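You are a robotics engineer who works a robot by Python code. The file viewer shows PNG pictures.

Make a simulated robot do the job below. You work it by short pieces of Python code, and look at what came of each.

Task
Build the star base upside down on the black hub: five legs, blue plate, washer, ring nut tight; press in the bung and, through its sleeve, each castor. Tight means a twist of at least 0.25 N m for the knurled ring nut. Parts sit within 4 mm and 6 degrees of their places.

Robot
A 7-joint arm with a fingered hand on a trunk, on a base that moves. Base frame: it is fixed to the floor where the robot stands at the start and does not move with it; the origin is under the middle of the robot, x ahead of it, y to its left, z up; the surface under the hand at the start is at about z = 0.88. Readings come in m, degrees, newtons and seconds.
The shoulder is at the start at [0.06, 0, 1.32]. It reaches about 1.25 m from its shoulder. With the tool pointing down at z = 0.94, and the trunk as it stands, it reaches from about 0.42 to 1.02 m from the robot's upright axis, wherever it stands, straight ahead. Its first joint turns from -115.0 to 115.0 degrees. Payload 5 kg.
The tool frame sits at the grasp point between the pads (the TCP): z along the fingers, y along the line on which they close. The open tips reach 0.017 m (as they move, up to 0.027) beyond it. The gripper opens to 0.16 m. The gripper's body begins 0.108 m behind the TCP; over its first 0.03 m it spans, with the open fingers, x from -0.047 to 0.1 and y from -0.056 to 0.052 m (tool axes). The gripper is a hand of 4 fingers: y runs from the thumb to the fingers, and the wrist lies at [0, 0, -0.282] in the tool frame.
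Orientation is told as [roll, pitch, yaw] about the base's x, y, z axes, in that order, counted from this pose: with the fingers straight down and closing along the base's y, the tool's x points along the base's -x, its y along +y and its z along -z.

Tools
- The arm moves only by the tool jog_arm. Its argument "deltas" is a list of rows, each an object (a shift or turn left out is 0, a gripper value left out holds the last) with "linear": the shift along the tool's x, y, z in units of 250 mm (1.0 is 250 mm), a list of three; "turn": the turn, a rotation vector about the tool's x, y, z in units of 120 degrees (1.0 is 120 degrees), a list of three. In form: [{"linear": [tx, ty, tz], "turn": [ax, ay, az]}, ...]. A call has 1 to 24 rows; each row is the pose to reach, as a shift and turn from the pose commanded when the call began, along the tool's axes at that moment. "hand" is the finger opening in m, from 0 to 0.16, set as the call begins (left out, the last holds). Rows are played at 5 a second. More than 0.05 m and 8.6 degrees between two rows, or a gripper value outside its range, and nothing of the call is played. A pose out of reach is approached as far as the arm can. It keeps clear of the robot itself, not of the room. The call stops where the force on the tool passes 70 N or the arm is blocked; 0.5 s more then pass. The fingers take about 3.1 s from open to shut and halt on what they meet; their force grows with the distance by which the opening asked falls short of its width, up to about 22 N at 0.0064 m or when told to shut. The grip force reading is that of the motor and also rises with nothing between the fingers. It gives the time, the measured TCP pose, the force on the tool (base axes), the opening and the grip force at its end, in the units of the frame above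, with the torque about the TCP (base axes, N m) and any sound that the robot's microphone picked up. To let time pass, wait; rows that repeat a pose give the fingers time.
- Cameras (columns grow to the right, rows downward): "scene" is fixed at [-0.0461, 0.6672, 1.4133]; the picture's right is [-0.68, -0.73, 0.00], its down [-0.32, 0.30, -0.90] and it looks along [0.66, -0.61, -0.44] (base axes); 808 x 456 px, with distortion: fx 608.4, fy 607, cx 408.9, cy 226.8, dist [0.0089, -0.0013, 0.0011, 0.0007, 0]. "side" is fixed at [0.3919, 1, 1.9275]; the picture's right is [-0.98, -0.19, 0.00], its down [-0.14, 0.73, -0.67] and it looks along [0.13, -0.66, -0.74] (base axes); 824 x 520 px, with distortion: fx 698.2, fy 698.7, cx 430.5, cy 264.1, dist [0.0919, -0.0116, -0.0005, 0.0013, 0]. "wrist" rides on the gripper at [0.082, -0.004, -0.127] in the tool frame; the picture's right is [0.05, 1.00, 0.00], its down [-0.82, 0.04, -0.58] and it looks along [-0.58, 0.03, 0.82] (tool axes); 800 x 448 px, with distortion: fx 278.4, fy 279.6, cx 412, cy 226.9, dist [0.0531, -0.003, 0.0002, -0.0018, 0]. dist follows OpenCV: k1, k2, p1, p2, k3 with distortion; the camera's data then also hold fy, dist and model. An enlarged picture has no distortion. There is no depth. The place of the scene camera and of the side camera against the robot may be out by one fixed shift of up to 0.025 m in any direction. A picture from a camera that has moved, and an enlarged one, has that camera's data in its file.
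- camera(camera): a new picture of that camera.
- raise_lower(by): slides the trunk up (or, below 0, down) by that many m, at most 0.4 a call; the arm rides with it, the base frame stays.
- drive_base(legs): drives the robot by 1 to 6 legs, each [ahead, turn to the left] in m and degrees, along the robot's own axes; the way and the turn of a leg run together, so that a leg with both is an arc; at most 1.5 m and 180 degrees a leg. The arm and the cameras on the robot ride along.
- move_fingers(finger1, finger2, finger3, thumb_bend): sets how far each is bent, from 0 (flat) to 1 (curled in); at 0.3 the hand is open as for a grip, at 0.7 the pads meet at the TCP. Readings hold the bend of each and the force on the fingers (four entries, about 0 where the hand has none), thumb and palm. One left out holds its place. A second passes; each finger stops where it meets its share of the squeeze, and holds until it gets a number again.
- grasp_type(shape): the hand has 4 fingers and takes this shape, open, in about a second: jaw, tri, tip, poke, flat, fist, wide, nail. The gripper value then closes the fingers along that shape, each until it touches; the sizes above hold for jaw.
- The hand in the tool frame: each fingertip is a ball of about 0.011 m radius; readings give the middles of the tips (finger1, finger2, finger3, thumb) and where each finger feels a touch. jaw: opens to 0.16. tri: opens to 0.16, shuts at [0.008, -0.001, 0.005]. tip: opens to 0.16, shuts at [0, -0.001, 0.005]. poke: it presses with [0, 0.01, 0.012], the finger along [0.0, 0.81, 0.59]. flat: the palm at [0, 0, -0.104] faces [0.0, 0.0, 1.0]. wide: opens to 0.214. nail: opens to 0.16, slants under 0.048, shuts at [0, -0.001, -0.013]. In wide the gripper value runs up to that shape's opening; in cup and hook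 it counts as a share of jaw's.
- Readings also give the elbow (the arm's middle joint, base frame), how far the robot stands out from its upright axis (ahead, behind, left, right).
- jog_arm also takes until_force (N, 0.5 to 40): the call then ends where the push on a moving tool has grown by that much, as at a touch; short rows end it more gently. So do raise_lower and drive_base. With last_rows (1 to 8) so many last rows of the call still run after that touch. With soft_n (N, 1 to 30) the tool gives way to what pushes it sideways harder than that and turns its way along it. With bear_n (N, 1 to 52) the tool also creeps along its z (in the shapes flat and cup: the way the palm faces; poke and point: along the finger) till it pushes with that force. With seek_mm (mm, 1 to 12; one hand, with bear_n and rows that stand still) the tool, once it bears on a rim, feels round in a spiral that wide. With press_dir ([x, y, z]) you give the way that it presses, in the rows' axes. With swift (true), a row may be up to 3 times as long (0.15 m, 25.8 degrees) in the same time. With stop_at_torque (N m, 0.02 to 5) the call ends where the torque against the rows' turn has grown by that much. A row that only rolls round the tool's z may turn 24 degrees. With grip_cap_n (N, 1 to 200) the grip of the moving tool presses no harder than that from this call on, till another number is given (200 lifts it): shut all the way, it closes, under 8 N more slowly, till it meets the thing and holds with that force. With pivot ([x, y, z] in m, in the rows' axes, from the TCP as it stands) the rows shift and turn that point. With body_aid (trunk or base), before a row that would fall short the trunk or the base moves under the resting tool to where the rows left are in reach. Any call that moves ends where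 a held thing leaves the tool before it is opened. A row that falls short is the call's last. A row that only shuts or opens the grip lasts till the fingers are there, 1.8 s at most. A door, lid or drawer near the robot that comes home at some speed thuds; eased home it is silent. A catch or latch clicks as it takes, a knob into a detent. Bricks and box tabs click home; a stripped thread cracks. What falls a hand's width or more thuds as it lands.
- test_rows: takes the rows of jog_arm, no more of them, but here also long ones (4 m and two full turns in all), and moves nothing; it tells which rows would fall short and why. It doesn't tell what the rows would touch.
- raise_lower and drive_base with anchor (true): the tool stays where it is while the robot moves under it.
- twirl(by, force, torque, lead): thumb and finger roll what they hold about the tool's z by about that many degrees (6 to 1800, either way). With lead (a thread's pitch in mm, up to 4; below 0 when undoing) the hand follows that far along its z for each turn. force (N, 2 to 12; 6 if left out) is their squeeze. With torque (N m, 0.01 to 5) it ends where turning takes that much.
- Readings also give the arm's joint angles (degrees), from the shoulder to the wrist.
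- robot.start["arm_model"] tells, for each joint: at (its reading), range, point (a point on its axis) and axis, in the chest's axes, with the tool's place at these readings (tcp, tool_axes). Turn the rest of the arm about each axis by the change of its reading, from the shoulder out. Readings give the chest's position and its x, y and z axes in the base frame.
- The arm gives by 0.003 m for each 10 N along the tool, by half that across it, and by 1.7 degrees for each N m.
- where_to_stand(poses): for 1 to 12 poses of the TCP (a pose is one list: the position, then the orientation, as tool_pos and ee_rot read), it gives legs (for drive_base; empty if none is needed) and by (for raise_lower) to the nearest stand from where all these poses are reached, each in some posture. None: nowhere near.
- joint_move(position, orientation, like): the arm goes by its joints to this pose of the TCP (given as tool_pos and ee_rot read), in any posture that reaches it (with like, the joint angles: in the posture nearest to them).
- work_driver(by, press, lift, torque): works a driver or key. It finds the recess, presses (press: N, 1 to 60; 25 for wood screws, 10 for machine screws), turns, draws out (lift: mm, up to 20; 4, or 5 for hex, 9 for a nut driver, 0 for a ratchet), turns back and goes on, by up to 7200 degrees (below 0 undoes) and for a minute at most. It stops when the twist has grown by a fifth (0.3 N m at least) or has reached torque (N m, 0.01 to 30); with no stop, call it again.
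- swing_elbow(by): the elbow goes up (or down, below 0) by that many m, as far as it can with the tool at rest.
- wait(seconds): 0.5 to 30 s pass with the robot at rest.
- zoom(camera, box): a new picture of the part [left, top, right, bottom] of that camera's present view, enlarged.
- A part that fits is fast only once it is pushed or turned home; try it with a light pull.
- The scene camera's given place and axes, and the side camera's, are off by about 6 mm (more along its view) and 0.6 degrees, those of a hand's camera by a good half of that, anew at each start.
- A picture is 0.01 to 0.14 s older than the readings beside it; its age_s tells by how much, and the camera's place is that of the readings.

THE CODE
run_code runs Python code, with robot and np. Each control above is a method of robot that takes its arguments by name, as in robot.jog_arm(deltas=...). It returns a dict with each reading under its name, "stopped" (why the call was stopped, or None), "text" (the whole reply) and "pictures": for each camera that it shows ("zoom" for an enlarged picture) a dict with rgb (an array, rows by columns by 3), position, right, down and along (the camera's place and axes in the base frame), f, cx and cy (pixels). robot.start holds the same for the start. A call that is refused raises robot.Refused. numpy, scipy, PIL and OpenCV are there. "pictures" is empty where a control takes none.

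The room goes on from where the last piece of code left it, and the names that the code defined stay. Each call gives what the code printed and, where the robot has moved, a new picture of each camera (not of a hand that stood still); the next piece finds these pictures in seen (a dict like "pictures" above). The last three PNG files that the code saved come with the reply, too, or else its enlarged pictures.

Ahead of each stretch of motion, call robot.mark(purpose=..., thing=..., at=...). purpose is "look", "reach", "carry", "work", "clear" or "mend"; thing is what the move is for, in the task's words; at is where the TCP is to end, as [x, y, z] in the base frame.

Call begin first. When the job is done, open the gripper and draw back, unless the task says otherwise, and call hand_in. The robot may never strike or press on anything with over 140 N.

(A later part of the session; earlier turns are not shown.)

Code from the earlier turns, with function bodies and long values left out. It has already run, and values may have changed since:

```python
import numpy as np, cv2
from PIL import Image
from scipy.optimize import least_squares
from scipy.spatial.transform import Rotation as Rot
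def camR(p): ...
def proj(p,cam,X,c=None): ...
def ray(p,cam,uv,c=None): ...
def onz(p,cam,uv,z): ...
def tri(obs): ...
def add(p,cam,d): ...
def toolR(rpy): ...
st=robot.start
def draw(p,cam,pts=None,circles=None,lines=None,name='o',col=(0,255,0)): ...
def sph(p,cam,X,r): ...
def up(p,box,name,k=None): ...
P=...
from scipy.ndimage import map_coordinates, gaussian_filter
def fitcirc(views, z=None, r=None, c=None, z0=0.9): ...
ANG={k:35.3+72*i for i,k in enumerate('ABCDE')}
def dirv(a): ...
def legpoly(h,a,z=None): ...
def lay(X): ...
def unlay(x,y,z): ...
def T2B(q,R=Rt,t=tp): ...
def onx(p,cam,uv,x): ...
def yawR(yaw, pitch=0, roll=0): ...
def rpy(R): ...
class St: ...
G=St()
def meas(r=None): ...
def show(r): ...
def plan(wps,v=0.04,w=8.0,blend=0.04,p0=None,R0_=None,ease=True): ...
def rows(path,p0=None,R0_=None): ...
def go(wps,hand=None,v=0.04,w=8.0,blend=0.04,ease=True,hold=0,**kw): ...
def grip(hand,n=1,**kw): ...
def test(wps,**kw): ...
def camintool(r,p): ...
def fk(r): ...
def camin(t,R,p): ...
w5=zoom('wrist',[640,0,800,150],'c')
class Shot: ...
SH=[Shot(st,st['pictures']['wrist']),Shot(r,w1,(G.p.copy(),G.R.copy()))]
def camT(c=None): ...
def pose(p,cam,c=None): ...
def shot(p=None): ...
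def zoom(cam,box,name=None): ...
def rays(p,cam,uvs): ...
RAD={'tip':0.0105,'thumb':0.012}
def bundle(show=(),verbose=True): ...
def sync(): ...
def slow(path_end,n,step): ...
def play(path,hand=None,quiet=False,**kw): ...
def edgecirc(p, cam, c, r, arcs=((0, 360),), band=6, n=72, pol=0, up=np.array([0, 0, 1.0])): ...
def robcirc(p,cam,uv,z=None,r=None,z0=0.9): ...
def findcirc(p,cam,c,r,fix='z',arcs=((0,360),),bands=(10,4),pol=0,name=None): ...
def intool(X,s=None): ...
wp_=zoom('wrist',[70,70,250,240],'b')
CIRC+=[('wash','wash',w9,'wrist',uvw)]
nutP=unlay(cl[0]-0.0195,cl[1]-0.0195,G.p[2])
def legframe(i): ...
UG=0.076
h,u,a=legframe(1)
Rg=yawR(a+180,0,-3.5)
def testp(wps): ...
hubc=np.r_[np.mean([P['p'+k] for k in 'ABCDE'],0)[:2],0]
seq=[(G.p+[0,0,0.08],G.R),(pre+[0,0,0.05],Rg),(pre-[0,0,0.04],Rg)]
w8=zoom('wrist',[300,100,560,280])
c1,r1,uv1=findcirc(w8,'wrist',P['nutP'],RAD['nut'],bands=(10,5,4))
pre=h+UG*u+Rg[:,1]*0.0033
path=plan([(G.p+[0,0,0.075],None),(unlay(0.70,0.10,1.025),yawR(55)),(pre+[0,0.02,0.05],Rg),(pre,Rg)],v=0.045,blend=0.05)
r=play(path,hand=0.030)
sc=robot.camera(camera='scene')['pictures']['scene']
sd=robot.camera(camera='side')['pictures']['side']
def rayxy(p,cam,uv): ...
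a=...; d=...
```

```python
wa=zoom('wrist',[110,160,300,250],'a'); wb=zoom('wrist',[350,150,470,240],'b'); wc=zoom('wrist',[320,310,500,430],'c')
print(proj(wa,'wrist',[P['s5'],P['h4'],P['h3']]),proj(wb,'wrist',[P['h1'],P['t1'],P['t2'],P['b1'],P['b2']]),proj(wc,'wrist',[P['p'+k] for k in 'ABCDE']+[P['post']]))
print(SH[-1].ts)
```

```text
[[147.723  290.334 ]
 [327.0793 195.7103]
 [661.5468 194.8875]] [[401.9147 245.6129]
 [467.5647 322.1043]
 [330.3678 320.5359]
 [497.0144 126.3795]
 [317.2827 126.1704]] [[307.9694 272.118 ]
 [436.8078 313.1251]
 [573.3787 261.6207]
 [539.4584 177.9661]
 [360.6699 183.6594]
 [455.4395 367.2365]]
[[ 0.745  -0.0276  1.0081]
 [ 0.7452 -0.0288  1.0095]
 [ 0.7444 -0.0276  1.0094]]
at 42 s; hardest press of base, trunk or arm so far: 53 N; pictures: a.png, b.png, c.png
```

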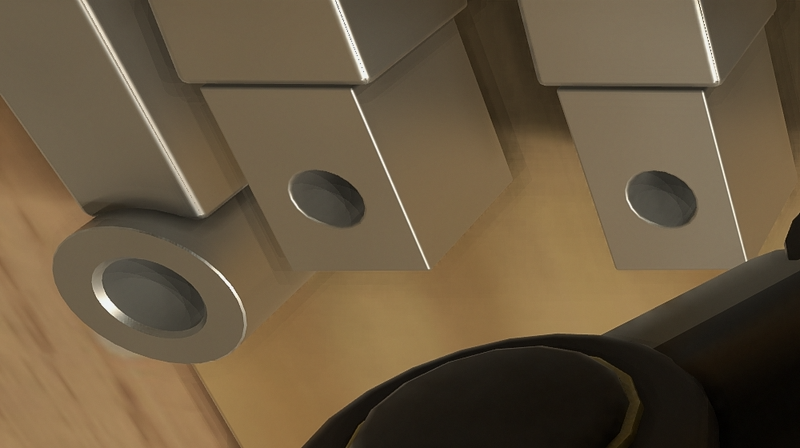

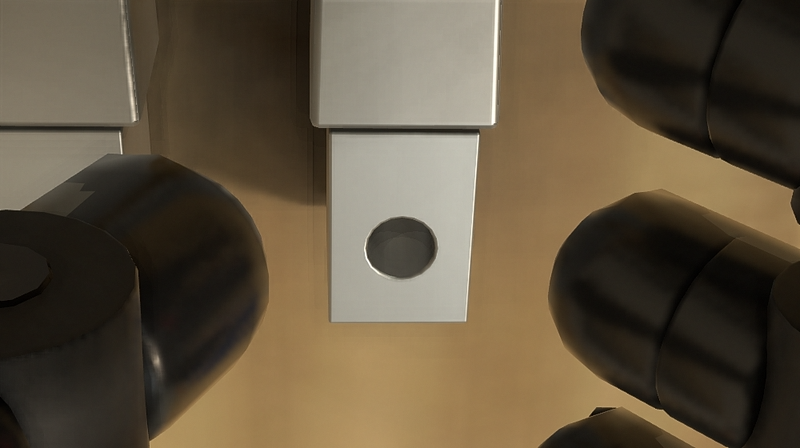

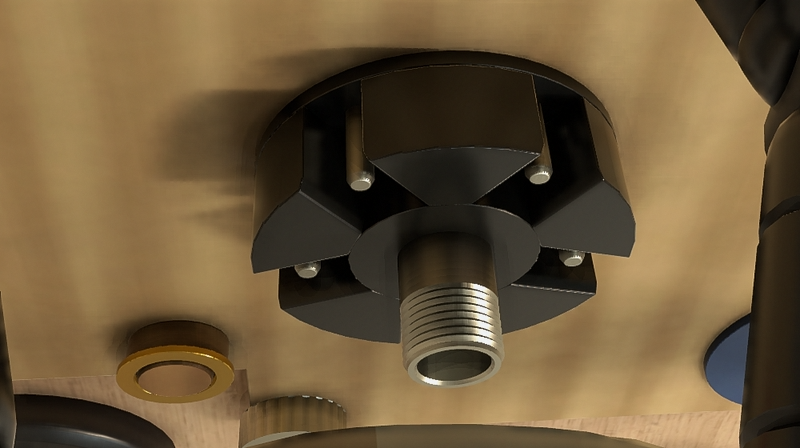

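```python
add(wa,'wrist',dict(s5=(149,296),h4=(327,198),h3=(661,198))); add(wb,'wrist',dict(h1=(401,248),t1=(466,322),t2=(330,322)))
add(wc,'wrist',dict(pA=(307,272),pC=(573,260),pD=(539,177),pE=(360,183)))
CIRC+=[('post','postin',wc,'wrist',[(415,368),(492,364),(454,350),(454,383)])]
bundle(['h1','s1','post','pA','pD'])
sync(); G.R=shot().T()[1]
hubc=np.r_[np.mean([P['p'+k] for k in 'ABCDE'],0)[:2],0]
h,u,a=legframe(1)
Rg=yawR(a,0,-3.5)
robot.mark(purpose='mend',thing='leg',at=[0.745,0.0,1.008])
r=go([(np.array([0.742,0.0,1.008]),yawR(60,0,-3.5)),(np.array([0.742,0.0,1.005]),yawR(15,0,-3.5))],hand=0.038,ease=True)
print(r['joint angles'],r['elbow'])
```

```text
scene [13.2  7.2 -9.4] [-0.24  0.51 -0.04]
side [  2.    7.5 -17.5] [-0.04 -0.26 -0.37]
wrist [-2.1 -1.4  3.3] [-0.41  0.45 -0.23]
wrist sd [0.4 0.4 0.8] [0.07 0.09 0.08] rms 0.44 max 2.1
{'tip': np.float64(10.6), 'thumb': np.float64(12.8), 'boss': np.float64(26.8), 'plate': np.float64(67.7), 'nut': np.float64(27.6), 'wash': np.float64(26.8), 'postin': np.float64(13.8)}
shots [([0.0, 0.1, 0.0], [-0.01, -0.01, 0.02]), ([0.3, -0.1, -0.3], [0.03, 0.03, -0.02]), ([0.0, 0.4, 0.3], [-0.05, 0.04, 0.02]), ([0.0, -0.1, 0.0], [0.02, 0.05, -0.01])]
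h1 [0.7297 0.0053 0.9319] [0.5 0.5 0.9]
s1 [ 0.7835 -0.1646  0.9256] [0.7 0.7 0.9]
post [0.6161 0.2761 0.9679] [0.5 0.5 0.9]
pA [0.6603 0.3071 0.9258] [0.5 0.5 0.9]
pD [0.5996 0.2246 0.9258] [0.4 0.4 0.9]
t 45.5 stop: None | pos [0.7416, 0.0011, 1.005] rot [3.7, 0.2, 15.1] | F [-0.7, 0.3, -0.1] T [-0.03, -0.03, -0.01] | w 0.0382 grip 0.1 ff [0.0, 0.1, 0.1, 0.0, 0.0, 0.0]
   > joints allow a turn about the tool's z of: [320.0, -110.0]
   > hardest press of base, trunk or arm so far: 53 N
   > stops so far: 1
[17.6, 48.0, 22.5, 99.3, -21.5, 38.3, -89.7] [0.4435, -0.105, 1.621]
at 45 s; hardest press of base, trunk or arm so far: 53 N; pictures: scene, wrist, side
```

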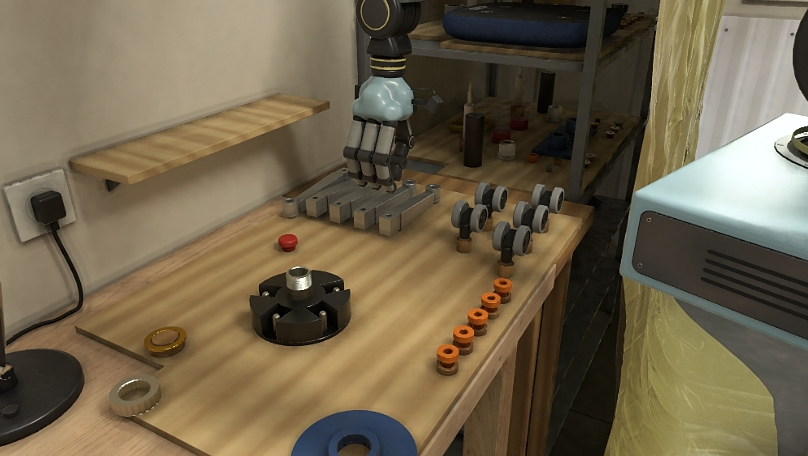

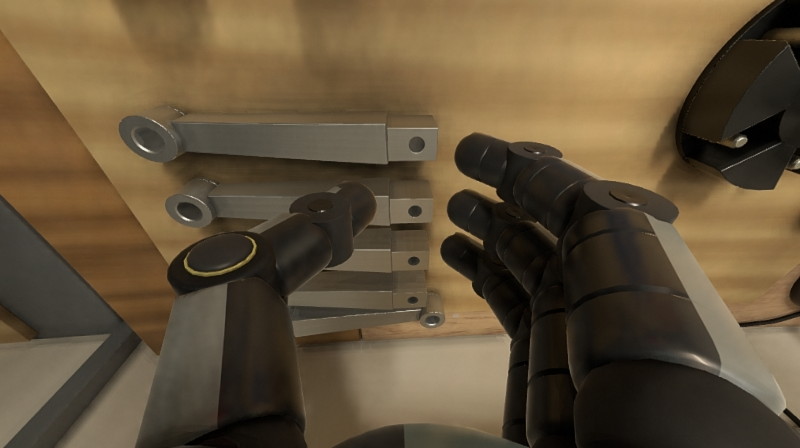

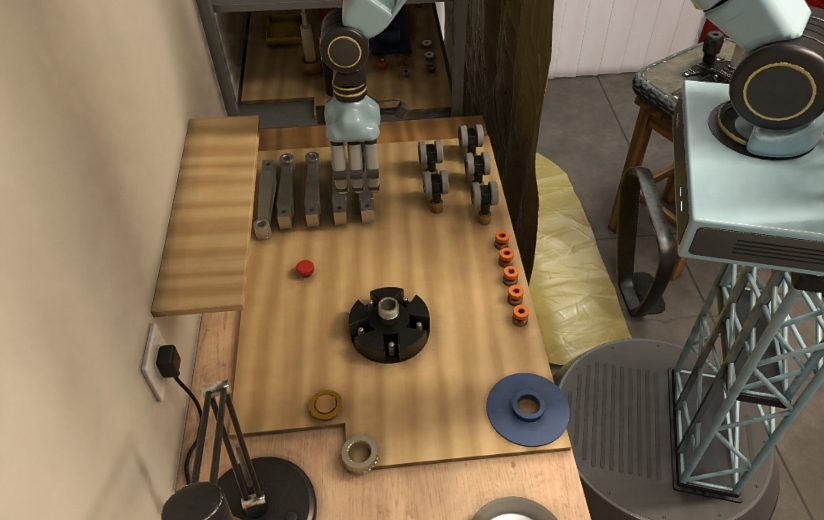

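```python
wa=zoom('wrist',[105,95,255,240]); wb=zoom('wrist',[370,100,470,340]); 
for nm,p_,rr in [('s1',wa,0.0150),('s2',wa,0.015)]:
    c_,r_,uv_=findcirc(p_,'wrist',P[nm],rr,bands=(8,4,3)); print(nm,c_,r_,P[nm])
c_,r_,uv_=findcirc(wb,'wrist',P['h1'],0.005,bands=(3,2)); print(c_,r_,P['h1'])
sync()
pre=h+UG*u-Rg[:,1]*0.0038; pre[2]=0.962
robot.mark(purpose='reach',thing='leg',at=pre.tolist())
r=go([(np.array([0.745,-0.02,1.0]),yawR(-35,0,-3.5)),(pre+[0,0,0.02],Rg),(pre,Rg)],blend=0.02)
print(r['joint angles'],r['elbow'],r['fingertips'])
```

```text
s1 [ 0.7834 -0.1654  0.9256] 0.015218353169363541 [ 0.7835 -0.1646  0.9256]
s2 [ 0.8366 -0.1483  0.9256] 0.0154690364926967 [ 0.8369 -0.1474  0.9256]
[0.7291 0.0044 0.9319] 0.00572469002761489 [0.7297 0.0053 0.9319]
t 48.7 stop: None | pos [0.7504, -0.0678, 0.9613] rot [3.5, 0.2, -72.4] | F [0.1, 0.1, 0.5] T [0.04, -0.02, -0.02] | w 0.0382 grip 0.1 ff [0.0, 0.0, 0.0, 0.1, 0.1, 0.0]
   > joints allow a turn about the tool's z of: [250.0, -200.0]
   > hardest press of base, trunk or arm so far: 53 N
   > stops so far: 1
[6.5, 48.8, 0.2, 100.3, 3.0, 27.8, -26.6] [0.4581, -0.0463, 1.618] [[0.0299, 0.029, 0.0061], [-0.0004, 0.03, 0.0054], [-0.0298, 0.0298, 0.0064], [-0.0008, -0.0311, 0.0039]]
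at 49 s; hardest press of base, trunk or arm so far: 53 N; pictures: scene, wrist, side, 128_zoom.png, 129_zoom.png
```

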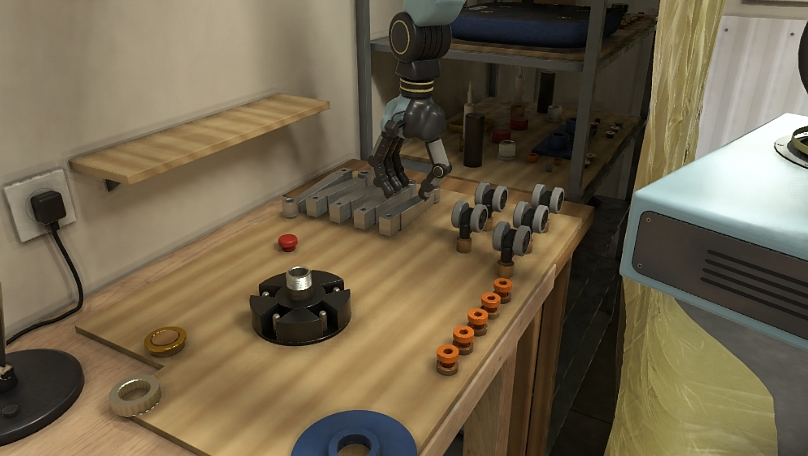

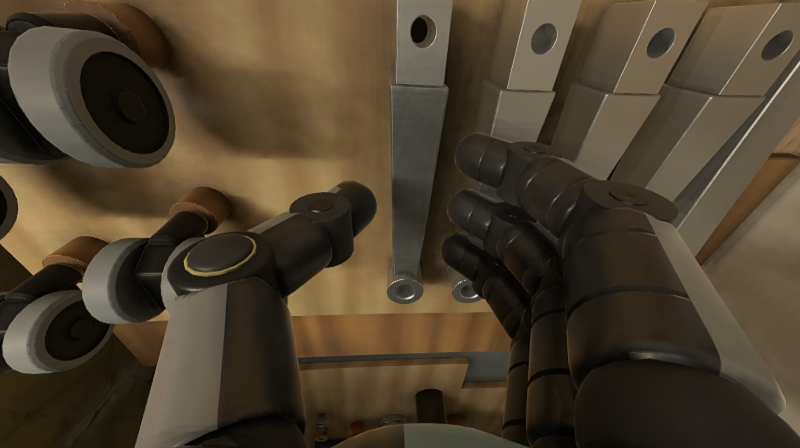

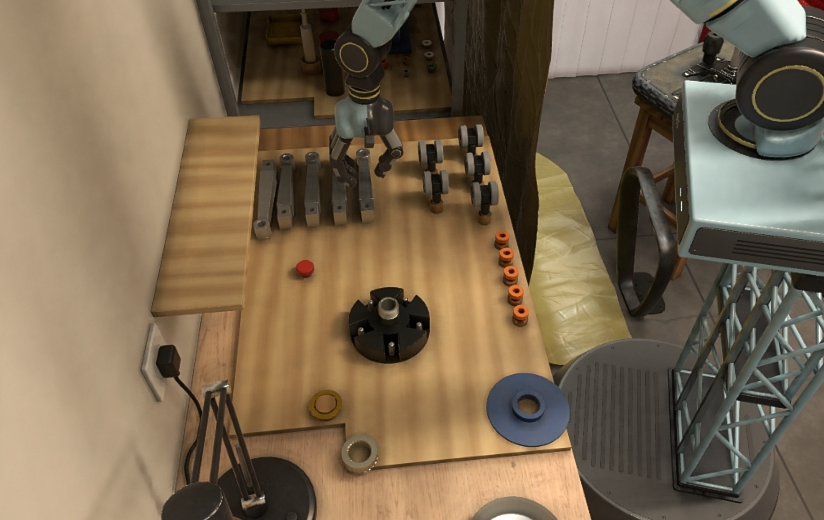

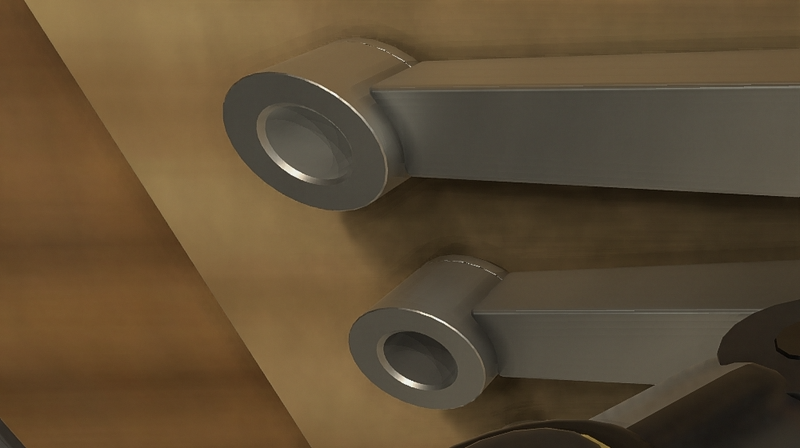

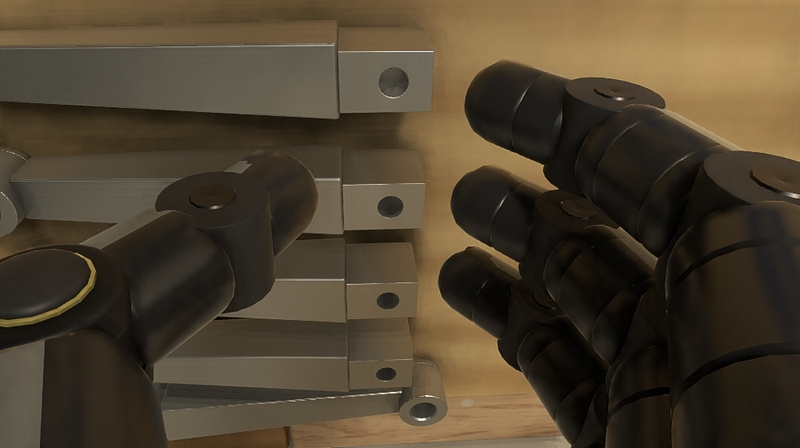

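```python
wa=zoom('wrist',[340,0,510,100],'a'); wb=zoom('wrist',[345,240,485,318],'b')
ch,rh,uvh=findcirc(wa,'wrist',P['h1'],0.0057,bands=(8,4,3),name='c'); print(ch,rh,P['h1'])
cs,rs,uvs=findcirc(wb,'wrist',P['s1'],0.0152,bands=(8,4,3)); print(cs,rs,P['s1'])
print(SH[-1].ts,G.p)
```

```text
[0.7291 0.0046 0.9319] 0.005738835309781803 [0.7297 0.0053 0.9319]
[ 0.783  -0.1658  0.9256] 0.015260850664316173 [ 0.7835 -0.1646  0.9256]
[[ 0.7504 -0.0678  0.9613]
 [ 0.7488 -0.0697  0.9629]
 [ 0.7503 -0.0697  0.9618]] [ 0.7491 -0.0683  0.962 ]
at 49 s; hardest press of base, trunk or arm so far: 53 N; pictures: a.png, b.png, c.png
```

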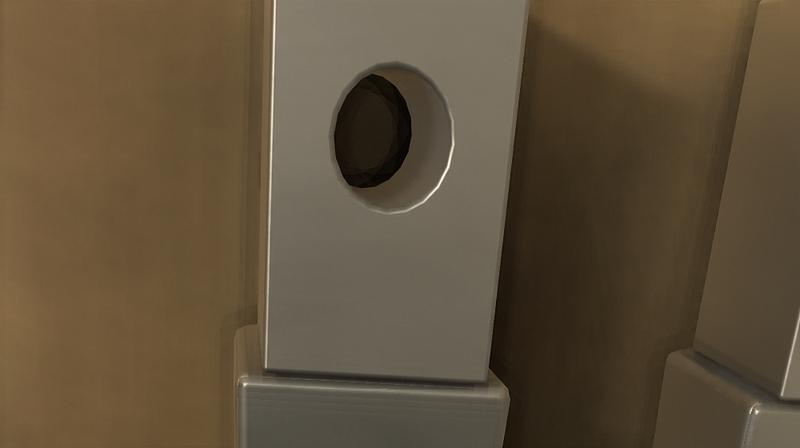

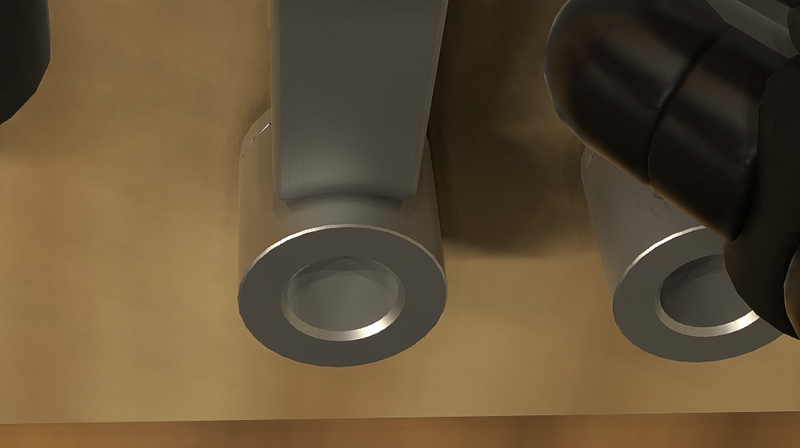

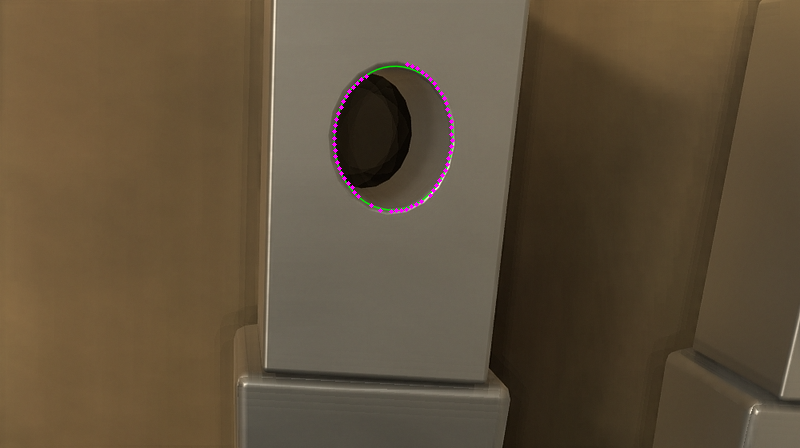

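```python
CIRC+=[('s1','sock',wb,'wrist',uvs)]; RAD['sock']=0.0152; add(wa,'wrist',dict(h1=(392,138)))
bundle(['h1','s1'],verbose=False); print(P['h1'],P['s1'],RAD['sock'])
sync(); h,u,a=legframe(1); n=dirv(a+90)   # n points to the wall side (tool +y)
def scoop_path(h,u,n,R,z0=0.934,dz=0.015,side=0.0038):
    p1=h+UG*u-side*n; p1[2]=z0
    p2=p1-dz*n-[0,0,dz]
    return plan([(p1+[0,0,0.008],R,0.004),(p1,R,0.002),(p2,R)],v=0.006),p2
path,p2=scoop_path(h,u,n,Rg)
robot.mark(purpose='reach',thing='leg',at=p2.tolist())
r=play(path,until_force=5)
print(r['fingertips'],p2)
if not r['stopped']:
    r=grip(0.0,n=1); print(r['fingertips'])
za=zoom('scene',[360,165,480,240],'a')
```

```text
[0.7295 0.0052 0.9321] [ 0.7832 -0.1648  0.9258] 0.015200900650393824
t 51.5 stop: None | pos [0.733, -0.0728, 0.9175] rot [3.5, 0.2, -72.3] | F [0.1, 0.3, -0.5] T [0.02, 0.0, 0.01] | w 0.0391 grip 0.0 ff [0.0, 0.1, 0.3, 0.0, 0.0, 0.0]
   > joints allow a turn about the tool's z of: [250.0, -200.0]
   > hardest press of base, trunk or arm so far: 53 N
   > stops so far: 1
[[0.0302, 0.0302, 0.0059], [-0.0004, 0.03, 0.0054], [-0.0298, 0.0307, 0.0055], [-0.0008, -0.0311, 0.0039]] [ 0.7345 -0.0729  0.919 ]
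t 53.0 stop: None | pos [0.7331, -0.0728, 0.917] rot [3.5, 0.2, -72.3] | F [-0.6, -0.7, -0.7] T [0.02, -0.01, -0.02] | w 0.0249 grip 21.9 ff [7.1, 4.3, 6.1, 0.0, 17.4, 0.0]
   > mean force: [0.43, 0.12, 0.07]
   > touch: [[0.0308, 0.0156, 0.005], [-0.0003, 0.015, 0.0054], [-0.0297, 0.0164, 0.0049], [0.0006, -0.0094, 0.004]]
   > joints allow a turn about the tool's z of: [250.0, -200.0]
   > hardest press of base, trunk or arm so far: 53 N
   > stops so far: 1
[[0.03, 0.024, 0.0063], [0.0007, 0.0248, 0.0054], [-0.0301, 0.0247, 0.0061], [-0.0004, -0.02, 0.0027]]
at 53 s; hardest press of base, trunk or arm so far: 53 N; pictures: scene, wrist, side, a.png
```

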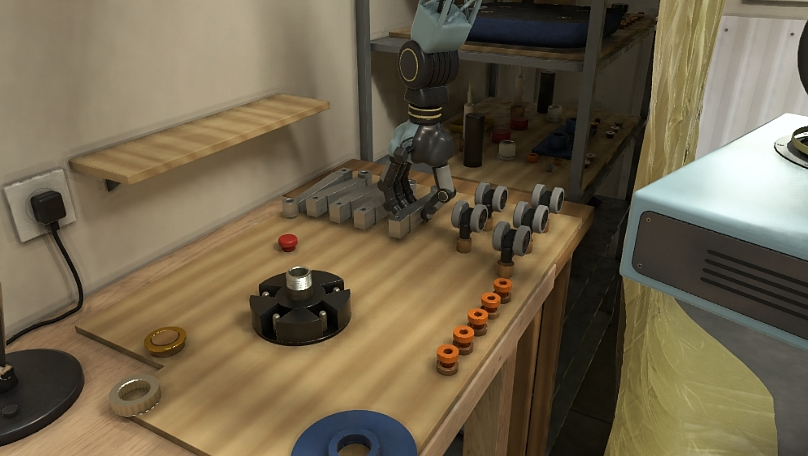

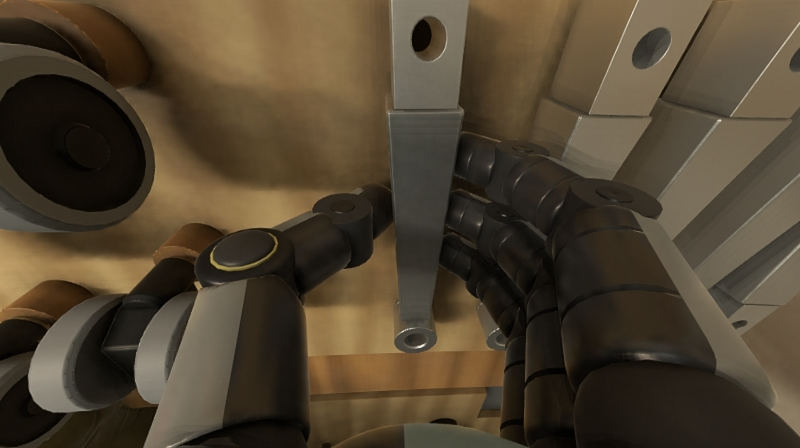

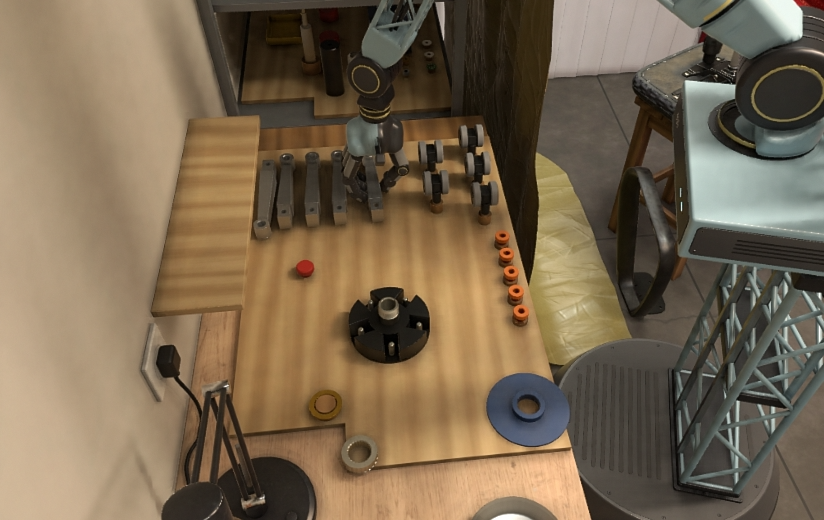

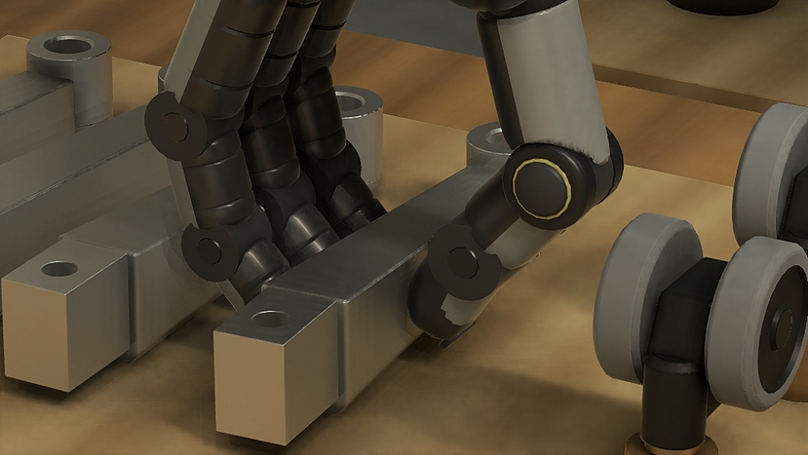

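```python
def edges(p,cam,pts,tans,band,pol=0):
    if '_sm' not in p: p['_sm']=gaussian_filter(p['rgb'].astype(np.float32),(0.8,0.8,0))
    im=p['_sm']; u=proj(p,cam,pts); tg=proj(p,cam,pts+tans*1e-4)-u; tg/=np.linalg.norm(tg,axis=1)[:,None]; nn=np.c_[tg[:,1],-tg[:,0]]
    s=np.arange(-band,band+.01,0.25); pr=0
    for o in (-1.5,0,1.5):
        q=u[:,None,:]+s[None,:,None]*nn[:,None,:]+o*tg[:,None,:]
        pr=pr+np.stack([map_coordinates(im[...,k],[q[...,1],q[...,0]],order=1,mode='nearest') for k in range(3)],2)
    g=np.gradient(pr,axis=1); g=np.linalg.norm(g,axis=2) if pol==0 else pol*g.sum(2)
    k=g.argmax(1); ok=(k>0)&(k<len(s)-1)&(u[:,0]>4)&(u[:,0]<im.shape[1]-4)&(u[:,1]>4)&(u[:,1]<im.shape[0]-4)
    return u+s[k][:,None]*nn,nn,ok
def circ3(c,r,a0=0,a1=360,n=48,ax='z'):
    a=np.radians(np.linspace(a0,a1,n,endpoint=False)); e=np.c_[np.cos(a),np.sin(a),0*a]; t=np.c_[-np.sin(a),np.cos(a),0*a]
    if ax=='y': e=e[:,[0,2,1]]; t=t[:,[0,2,1]]
    return np.array(c)+r*e,t
def line3(a,b,n=20):
    a,b=np.array(a,float),np.array(b,float); return a+np.linspace(0,1,n)[:,None]*(b-a),np.tile((b-a)/np.linalg.norm(b-a),(n,1))
def fitpose(feats,t,R,bands=(12,6,3),prior=(0.004,3.0),cam='tool',name=None):
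    # feats: list of (pic,(pts,tans)[,cam]); pose (t,R) of the model in the frame of cam
    t0,R0_=t.copy(),R.copy(); v=np.zeros(6); prior=np.array([prior[0]]*3+[np.radians(prior[1])]*3) if len(prior)==2 else np.r_[prior[:3],np.radians(prior[3:])]
    cur=lambda v:(t0+R0_@v[:3],R0_@Rot.from_rotvec(v[3:]).as_matrix())
    for b in bands:
        t,R=cur(v); M=[]
        for f in feats:
            p,(X,T)=f[:2]; c=f[2] if len(f)>2 else cam
            q,nn,ok=edges(p,c,X@R.T+t,T@R.T,b); M.append((p,c,X[ok],q[ok],nn[ok]))
        def res(v):
            t,R=cur(v)
            return np.concatenate([((proj(p,c,X@R.T+t)-q)*nn).sum(1) for p,c,X,q,nn in M if len(X)]+[v/prior])
        s=least_squares(res,v,loss='cauchy',f_scale=max(1.0,b/4),x_scale=1e-3); v=s.x
    t,R=cur(v); rms=np.median(np.abs(s.fun))
    if name:
        ims=[]
        for p in {id(m[0]):m[0] for m in M}.values():
            im=np.ascontiguousarray(p['rgb'].copy())
            for f in feats:
                if f[0] is p:
                    for u_ in proj(p,f[2] if len(f)>2 else cam,f[1][0]@R.T+t):
                        if np.all(np.abs(u_)<3000): cv2.circle(im,(int(round(u_[0]*16)),int(round(u_[1]*16))),20,(0,255,0),-1,cv2.LINE_AA,4)
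            ims.append(im[:448,:800])
        Image.fromarray(np.vstack(ims)).save(name+'.png')
    return t,R,rms
LS=np.array([0.1783,0,-0.0063])
def boxaround(X,w,h=None,cam='tool'):
    full=st['pictures']['wrist'] if cam in('tool',) else None
    u=proj(full,'tool',X)[0] if cam=='tool' else proj(fullpic(cam),cam,X)[0]
    W,H={'tool':(800,448),'wrist':(800,448),'scene':(808,456),'side':(824,520)}[cam]; h=h or w*H/W
    x=np.clip(u[0]-w/2,0,W-w); y=np.clip(u[1]-h/2,0,H-h); return [x,y,x+w,y+h]
def fullpic(cam):
    p=dict(st['pictures'][cam])
    if cam=='wrist': p['shot']=shot()
    return p
def zoomat(X,w,cam='tool',name=None,h=None): return zoom('wrist' if cam=='tool' else cam,boxaround(X,w,h,cam),name)
def legfit(t,R,name='c',bands=(20,10,5,3),bottom=True):
    pa=zoomat(t+R@[0.005,0,0],220); pb=zoomat(t+R@LS,140)
    F=[(pa,circ3([0,0,0],0.0059)),(pa,line3([-0.008,0.0117,0],[0.019,0.0117,0])),(pa,line3([-0.008,-0.0117,0],[0.019,-0.0117,0])),(pb,circ3(LS,0.0152))]
    t,R,e=fitpose(F,t,R,bands=bands[:2],prior=(0.004,0.004,0.003,0.5,2,2))
    if bottom:
        cpos=(camT()[1]-t)@R; a=np.degrees(np.arctan2(-cpos[1],-cpos[0]))
        F.append((pa,circ3([0,0,-0.0335],0.0057,a-50,a+50,16)))
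    t,R,e=fitpose(F,t,R,bands=bands[1:],prior=(0.004,0.004,0.003,2,2,2),name=name)
    return t,R,e
def legworld(t,R,T=None):
    tt,RR=T or shot().T(); Rw=RR@R; return tt+RR@t, Rot.from_matrix(Rw).as_euler('xyz',degrees=True)
tt,RR=shot().T()
Rl=Rot.from_euler('z',a+1.0,degrees=True).as_matrix()
tl=(h-0.0165*n-tt)@RR; Rl=RR.T@Rl
hw=onz(fullpic('wrist'),'wrist',(429,38),h[2]); sw=onz(fullpic('wrist'),'wrist',(415,339),P['s1'][2])
tl=(hw-tt)@RR; Rl=RR.T@Rot.from_euler('z',np.arctan2(*(sw-hw)[1::-1])).as_matrix()
tl,Rl,e=legfit(tl,Rl); print(tl,e,legworld(tl,Rl))
```

```text
[ 0.0758  0.0009 -0.0148] 0.3265281069403312 (array([ 0.7101, -0.0006,  0.933 ]), array([ -1.2238,   0.1896, -69.7217]))
at 53 s; hardest press of base, trunk or arm so far: 53 N; pictures: c.png
```

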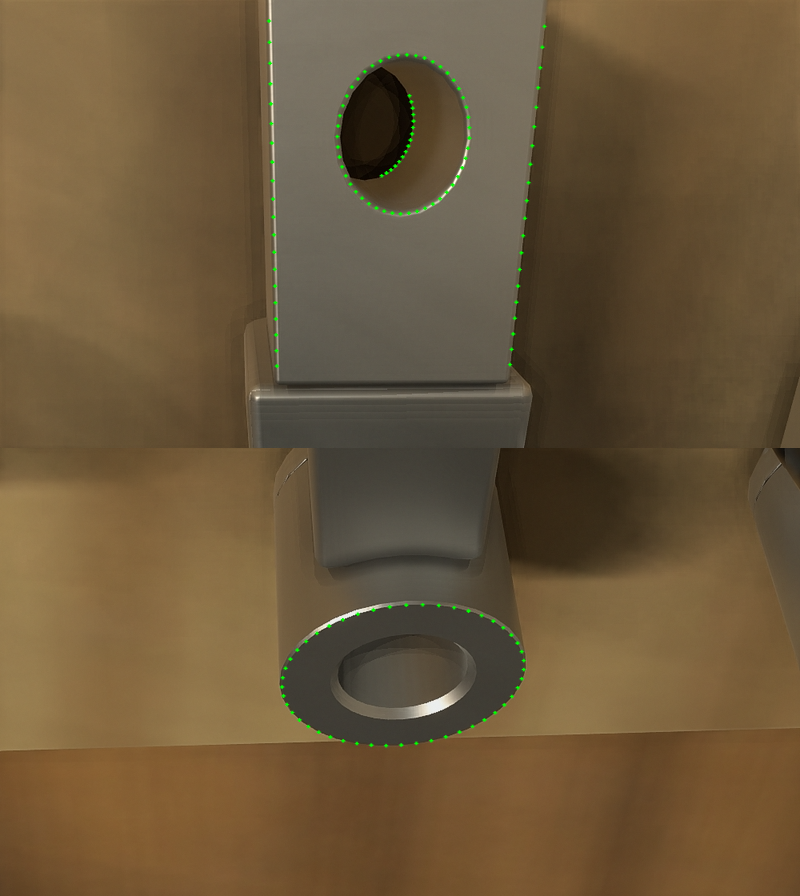

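```python
def hubfit():
    X=np.array([P['p'+k] for k in 'ABCDE']); c=X.mean(0); z=(X[:,0]-c[0]+1j*(X[:,1]-c[1]))*np.exp(-1j*np.radians(72)*np.arange(5)); m=z.mean()
    return c,abs(m),np.degrees(np.angle(m))
HUB,PR,PH=hubfit(); print(HUB,PR,PH,P['post'])
ANG={k:PH+72*i for i,k in enumerate('ABCDE')}
ZS=P['h2'][2]; print(ZS)
def legtool(k,dz,tl,Rl,dxy=(0,0,0)):
    Rw=Rot.from_euler('z',ANG[k],degrees=True).as_matrix(); R=Rw@Rl.T
    hw=np.r_[HUB[:2],ZS+dz]+PR*dirv(ANG[k])+np.array(dxy)
    return hw-R@tl,R
sync(); K='E'
pv,Rv=legtool(K,0.039,tl,Rl); print(pv,rpy(Rv))
robot.mark(purpose='carry',thing='leg',at=legtool(K,0,tl,Rl)[0].tolist())
r=go([(G.p+[0,0,0.055],None,0.02),(pv+0.012*dirv(ANG[K])+[0,0,0.016],Rv,0.012),(pv,Rv)],v=0.03,hold=2)
print(r['fingertips'])
tl2,Rl2,e=legfit(tl,Rl,bands=(10,6,4,3)); print(tl2,e,legworld(tl2,Rl2),HUB+PR*dirv(ANG[K]),ANG[K])
```

```text
[0.6164 0.2756 0.9259] 0.054001544870130924 35.584657325784605 [0.616  0.2761 0.9679]
0.9319785289182664
[0.7189 0.1961 0.956 ] [  4.7315   0.099  -39.0014]
t 56.3 stop: None | pos [0.7198, 0.1973, 0.9572] rot [4.7, 0.2, -39.0] | F [0.4, -0.5, -2.0] T [-0.02, 0.04, -0.03] | w 0.025 grip 21.8 ff [7.0, 5.0, 6.0, 0.1, 18.1, 0.1]
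   > mean force: [0.32, -0.04, -2.95]
   > touch: [[0.0296, 0.0158, 0.005], [-0.0002, 0.0167, 0.0036], [-0.0298, 0.0169, 0.0053], [0.0007, -0.0106, 0.0042]]
   > joints allow a turn about the tool's z of: [260.0, -190.0]
   > hardest press of base, trunk or arm so far: 53 N
   > stops so far: 1
[[0.03, 0.024, 0.0063], [0.0007, 0.0248, 0.0054], [-0.0301, 0.0247, 0.0061], [-0.0004, -0.02, 0.0027]]
[ 0.0757  0.0008 -0.0148] 0.5910883131388829 (array([0.661 , 0.2444, 0.9722]), array([ -0.1381,   0.2309, -36.3058])) [0.6599 0.2435 0.9259] 323.58465732578463
at 56 s; hardest press of base, trunk or arm so far: 53 N; pictures: scene, wrist, side, c.png
```

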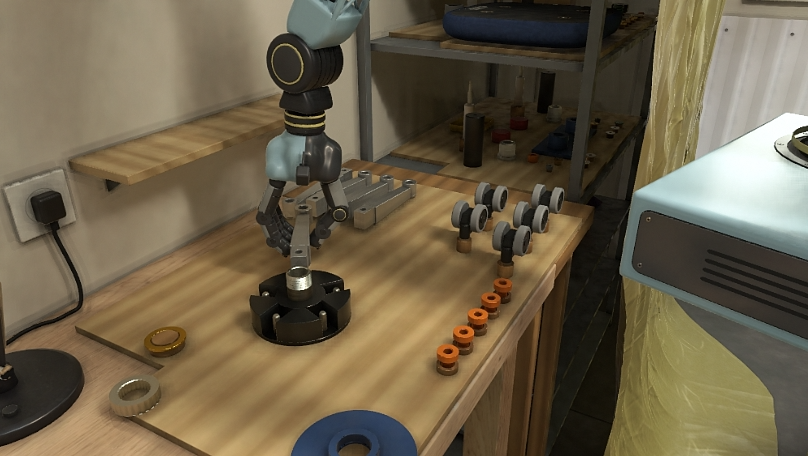

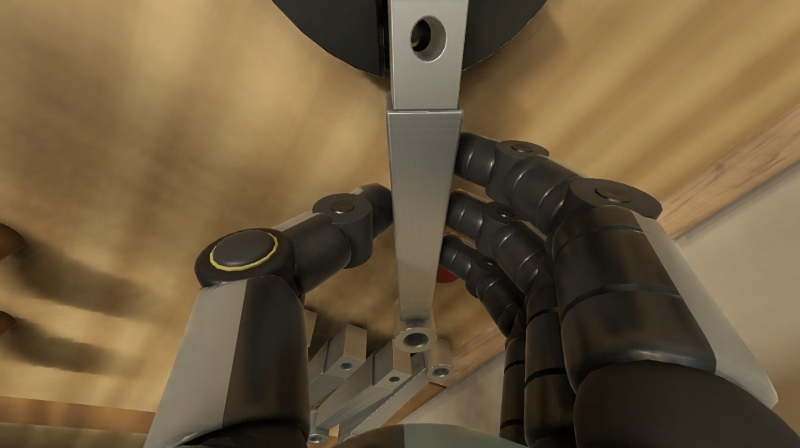

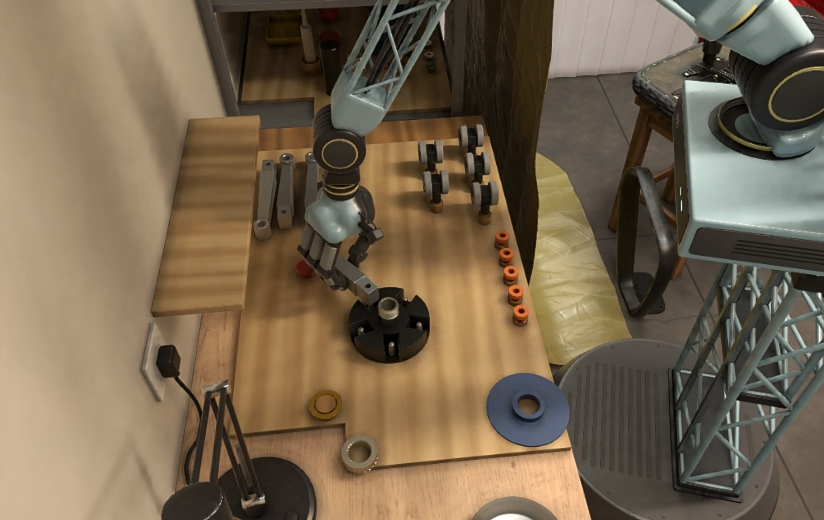

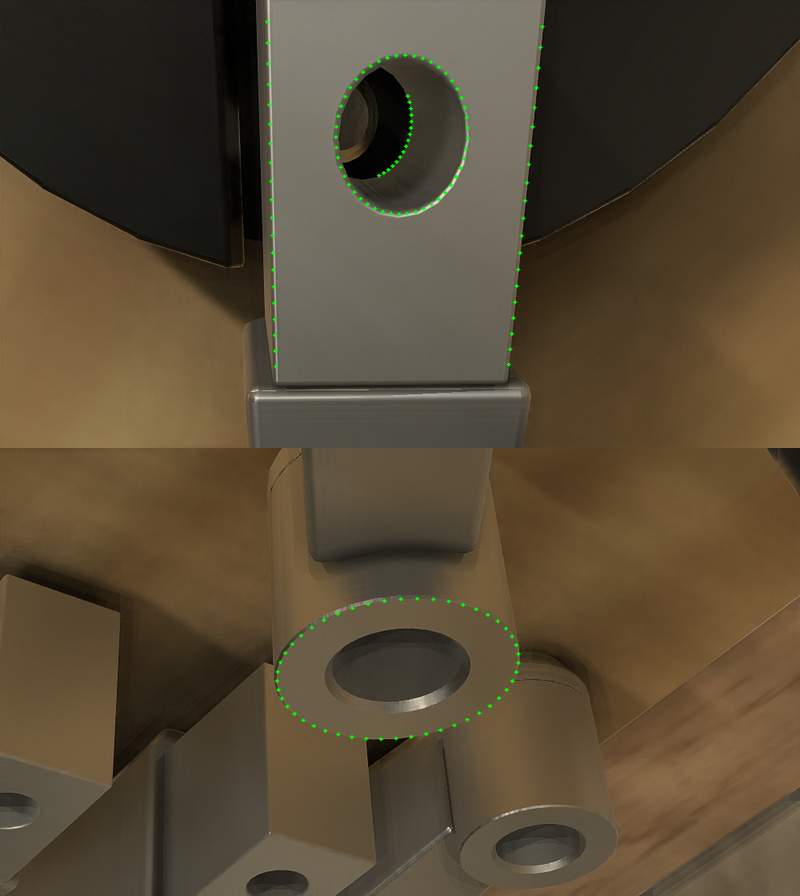

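```python
tl,Rl=tl2,Rl2
for nm,p_,uv in [('flat',wp_,[(368,124),(411,134),(380,111),(400,148)])]:
    print(fitcirc([(p_,'wrist',uv)],z=HUB[2]))
print(fitcirc([(w5,'wrist',[(646,97),(706,68),(690,55),(662,114)])],z=HUB[2]),fitcirc([(w5,'wrist',[(619,108),(632,125),(640,68)])],z=HUB[2]-0.003,c=P['pD']))
def pinview(K,name='a'):
    pin=HUB+PR*dirv(ANG[K]); p=zoomat(intool(pin),135)
    u_,v_=dirv(ANG[K]),dirv(ANG[K]+90); top=np.r_[pin[:2],ZS]
    im=draw(p,'wrist',circles=[(pin,0.003),(pin-[0,0,0.002],0.0045),(np.r_[HUB[:2],ZS],0.0715)],lines=[[top-0.015*u_+s*v_,top+0.016*u_+s*v_] for s in (-0.015,-0.013,0.013,0.015)],name=None)
    g=(255*(p['rgb']/255.)**0.6).astype(np.uint8); m=(im!=p['rgb']).any(2); g2=g.copy(); g2[m]=im[m]
    Image.fromarray(np.vstack([g,g2])).save(name+'.png'); return p
pp=pinview(K)
```

```text
(array([0.6002, 0.327 , 0.9259]), 0.00341, 0.09)
(array([0.5997, 0.2246, 0.9259]), 0.00349, 0.02) (array([0.5995, 0.2246, 0.9229]), 0.00436, 0.38)
at 56 s; hardest press of base, trunk or arm so far: 53 N; pictures: a.png
```

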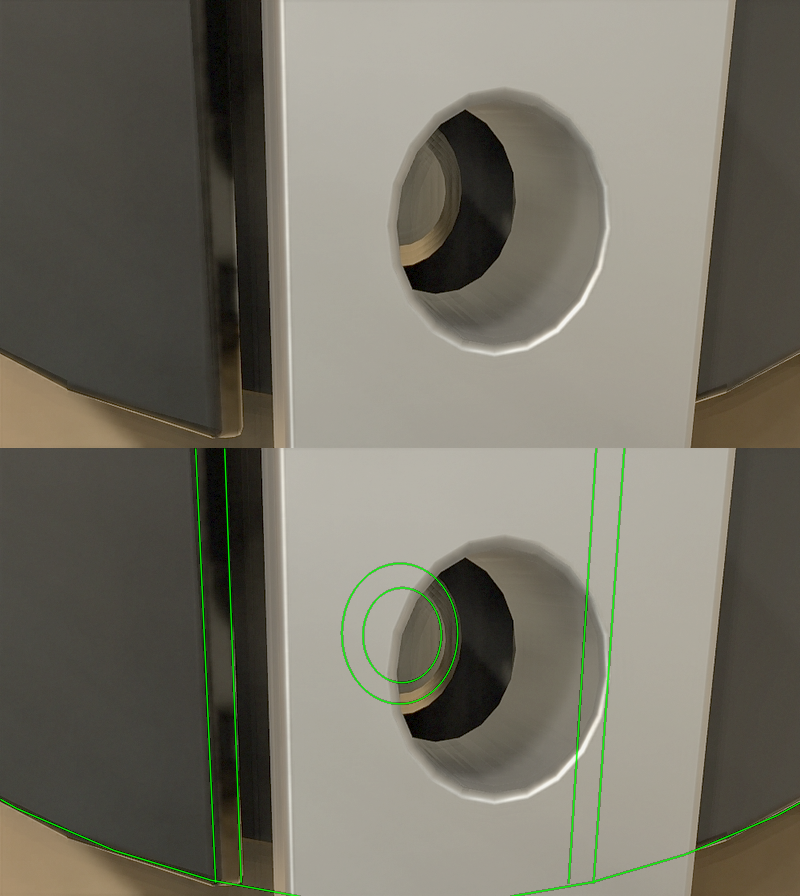

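```python
def leginsert(K,tl,Rl,dxy=(0,0,0)):
    sync(); Rm=shot().T()[1]
    p0,R_=legtool(K,0,tl,Rl,dxy); z0=G.p[2]-p0[2]
    dR=Rm@G.R.T   # measured minus commanded turn
    Rc=Rot.from_rotvec(-0.5*Rot.from_matrix(dR).as_rotvec()).as_matrix()@R_
    zs=[z0-0.001,z0-0.004]
    while zs[-1]>0.0075: zs.append(zs[-1]-0.005)
    while zs[-1]>-0.004: zs.append(zs[-1]-0.0015)
    robot.mark(purpose='carry',thing='leg',at=p0.tolist())
    r=play([(p0+[0,0,z],Rc) for z in zs],until_force=5)
    print('above seat by',shot().T()[0]-p0); return r
r=leginsert(K,tl,Rl,0.0003*dirv(ANG[K]))
tl2,Rl2,e=legfit(tl,Rl,bands=(10,6,4,3),bottom=False); print(tl2,e,legworld(tl2,Rl2))
za=zoomat(HUB+0.08*dirv(ANG[K]),170,'side','a'); 
```

```text
t 59.7 stop: stopped in row 14: the force on the tool changed by as much as was asked; the commanded pose now lies on the row's line, as far along as the tool got | pos [0.7184, 0.1978, 0.9177] rot [4.6, -0.2, -39.0] | F [1.1, 0.2, -1.0] T [0.04, 0.05, -0.04] | w 0.0249 grip 21.9 ff [7.5, 4.9, 5.8, 0.0, 17.2, 0.0]
   > touch: [[0.0308, 0.0159, 0.0059], [-0.0002, 0.0161, 0.0045], [-0.0299, 0.0163, 0.0048], [0.0013, -0.0116, 0.005]]
   > joints allow a turn about the tool's z of: [260.0, -190.0]
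   > hardest press of base, trunk or arm so far: 53 N
   > stops so far: 1
   > stopped in row 14: the force on the tool changed by as much as was asked; the commanded pose now lies on the row's line, as far along as the tool got
above seat by [-0.0009  0.0003  0.0007]
[ 0.0757  0.0007 -0.0153] 0.4691643481663993 (array([0.6591, 0.2436, 0.933 ]), array([  0.462 ,   0.169 , -36.5042]))
at 60 s; hardest press of base, trunk or arm so far: 53 N; pictures: scene, wrist, side, c.png, a.png
```

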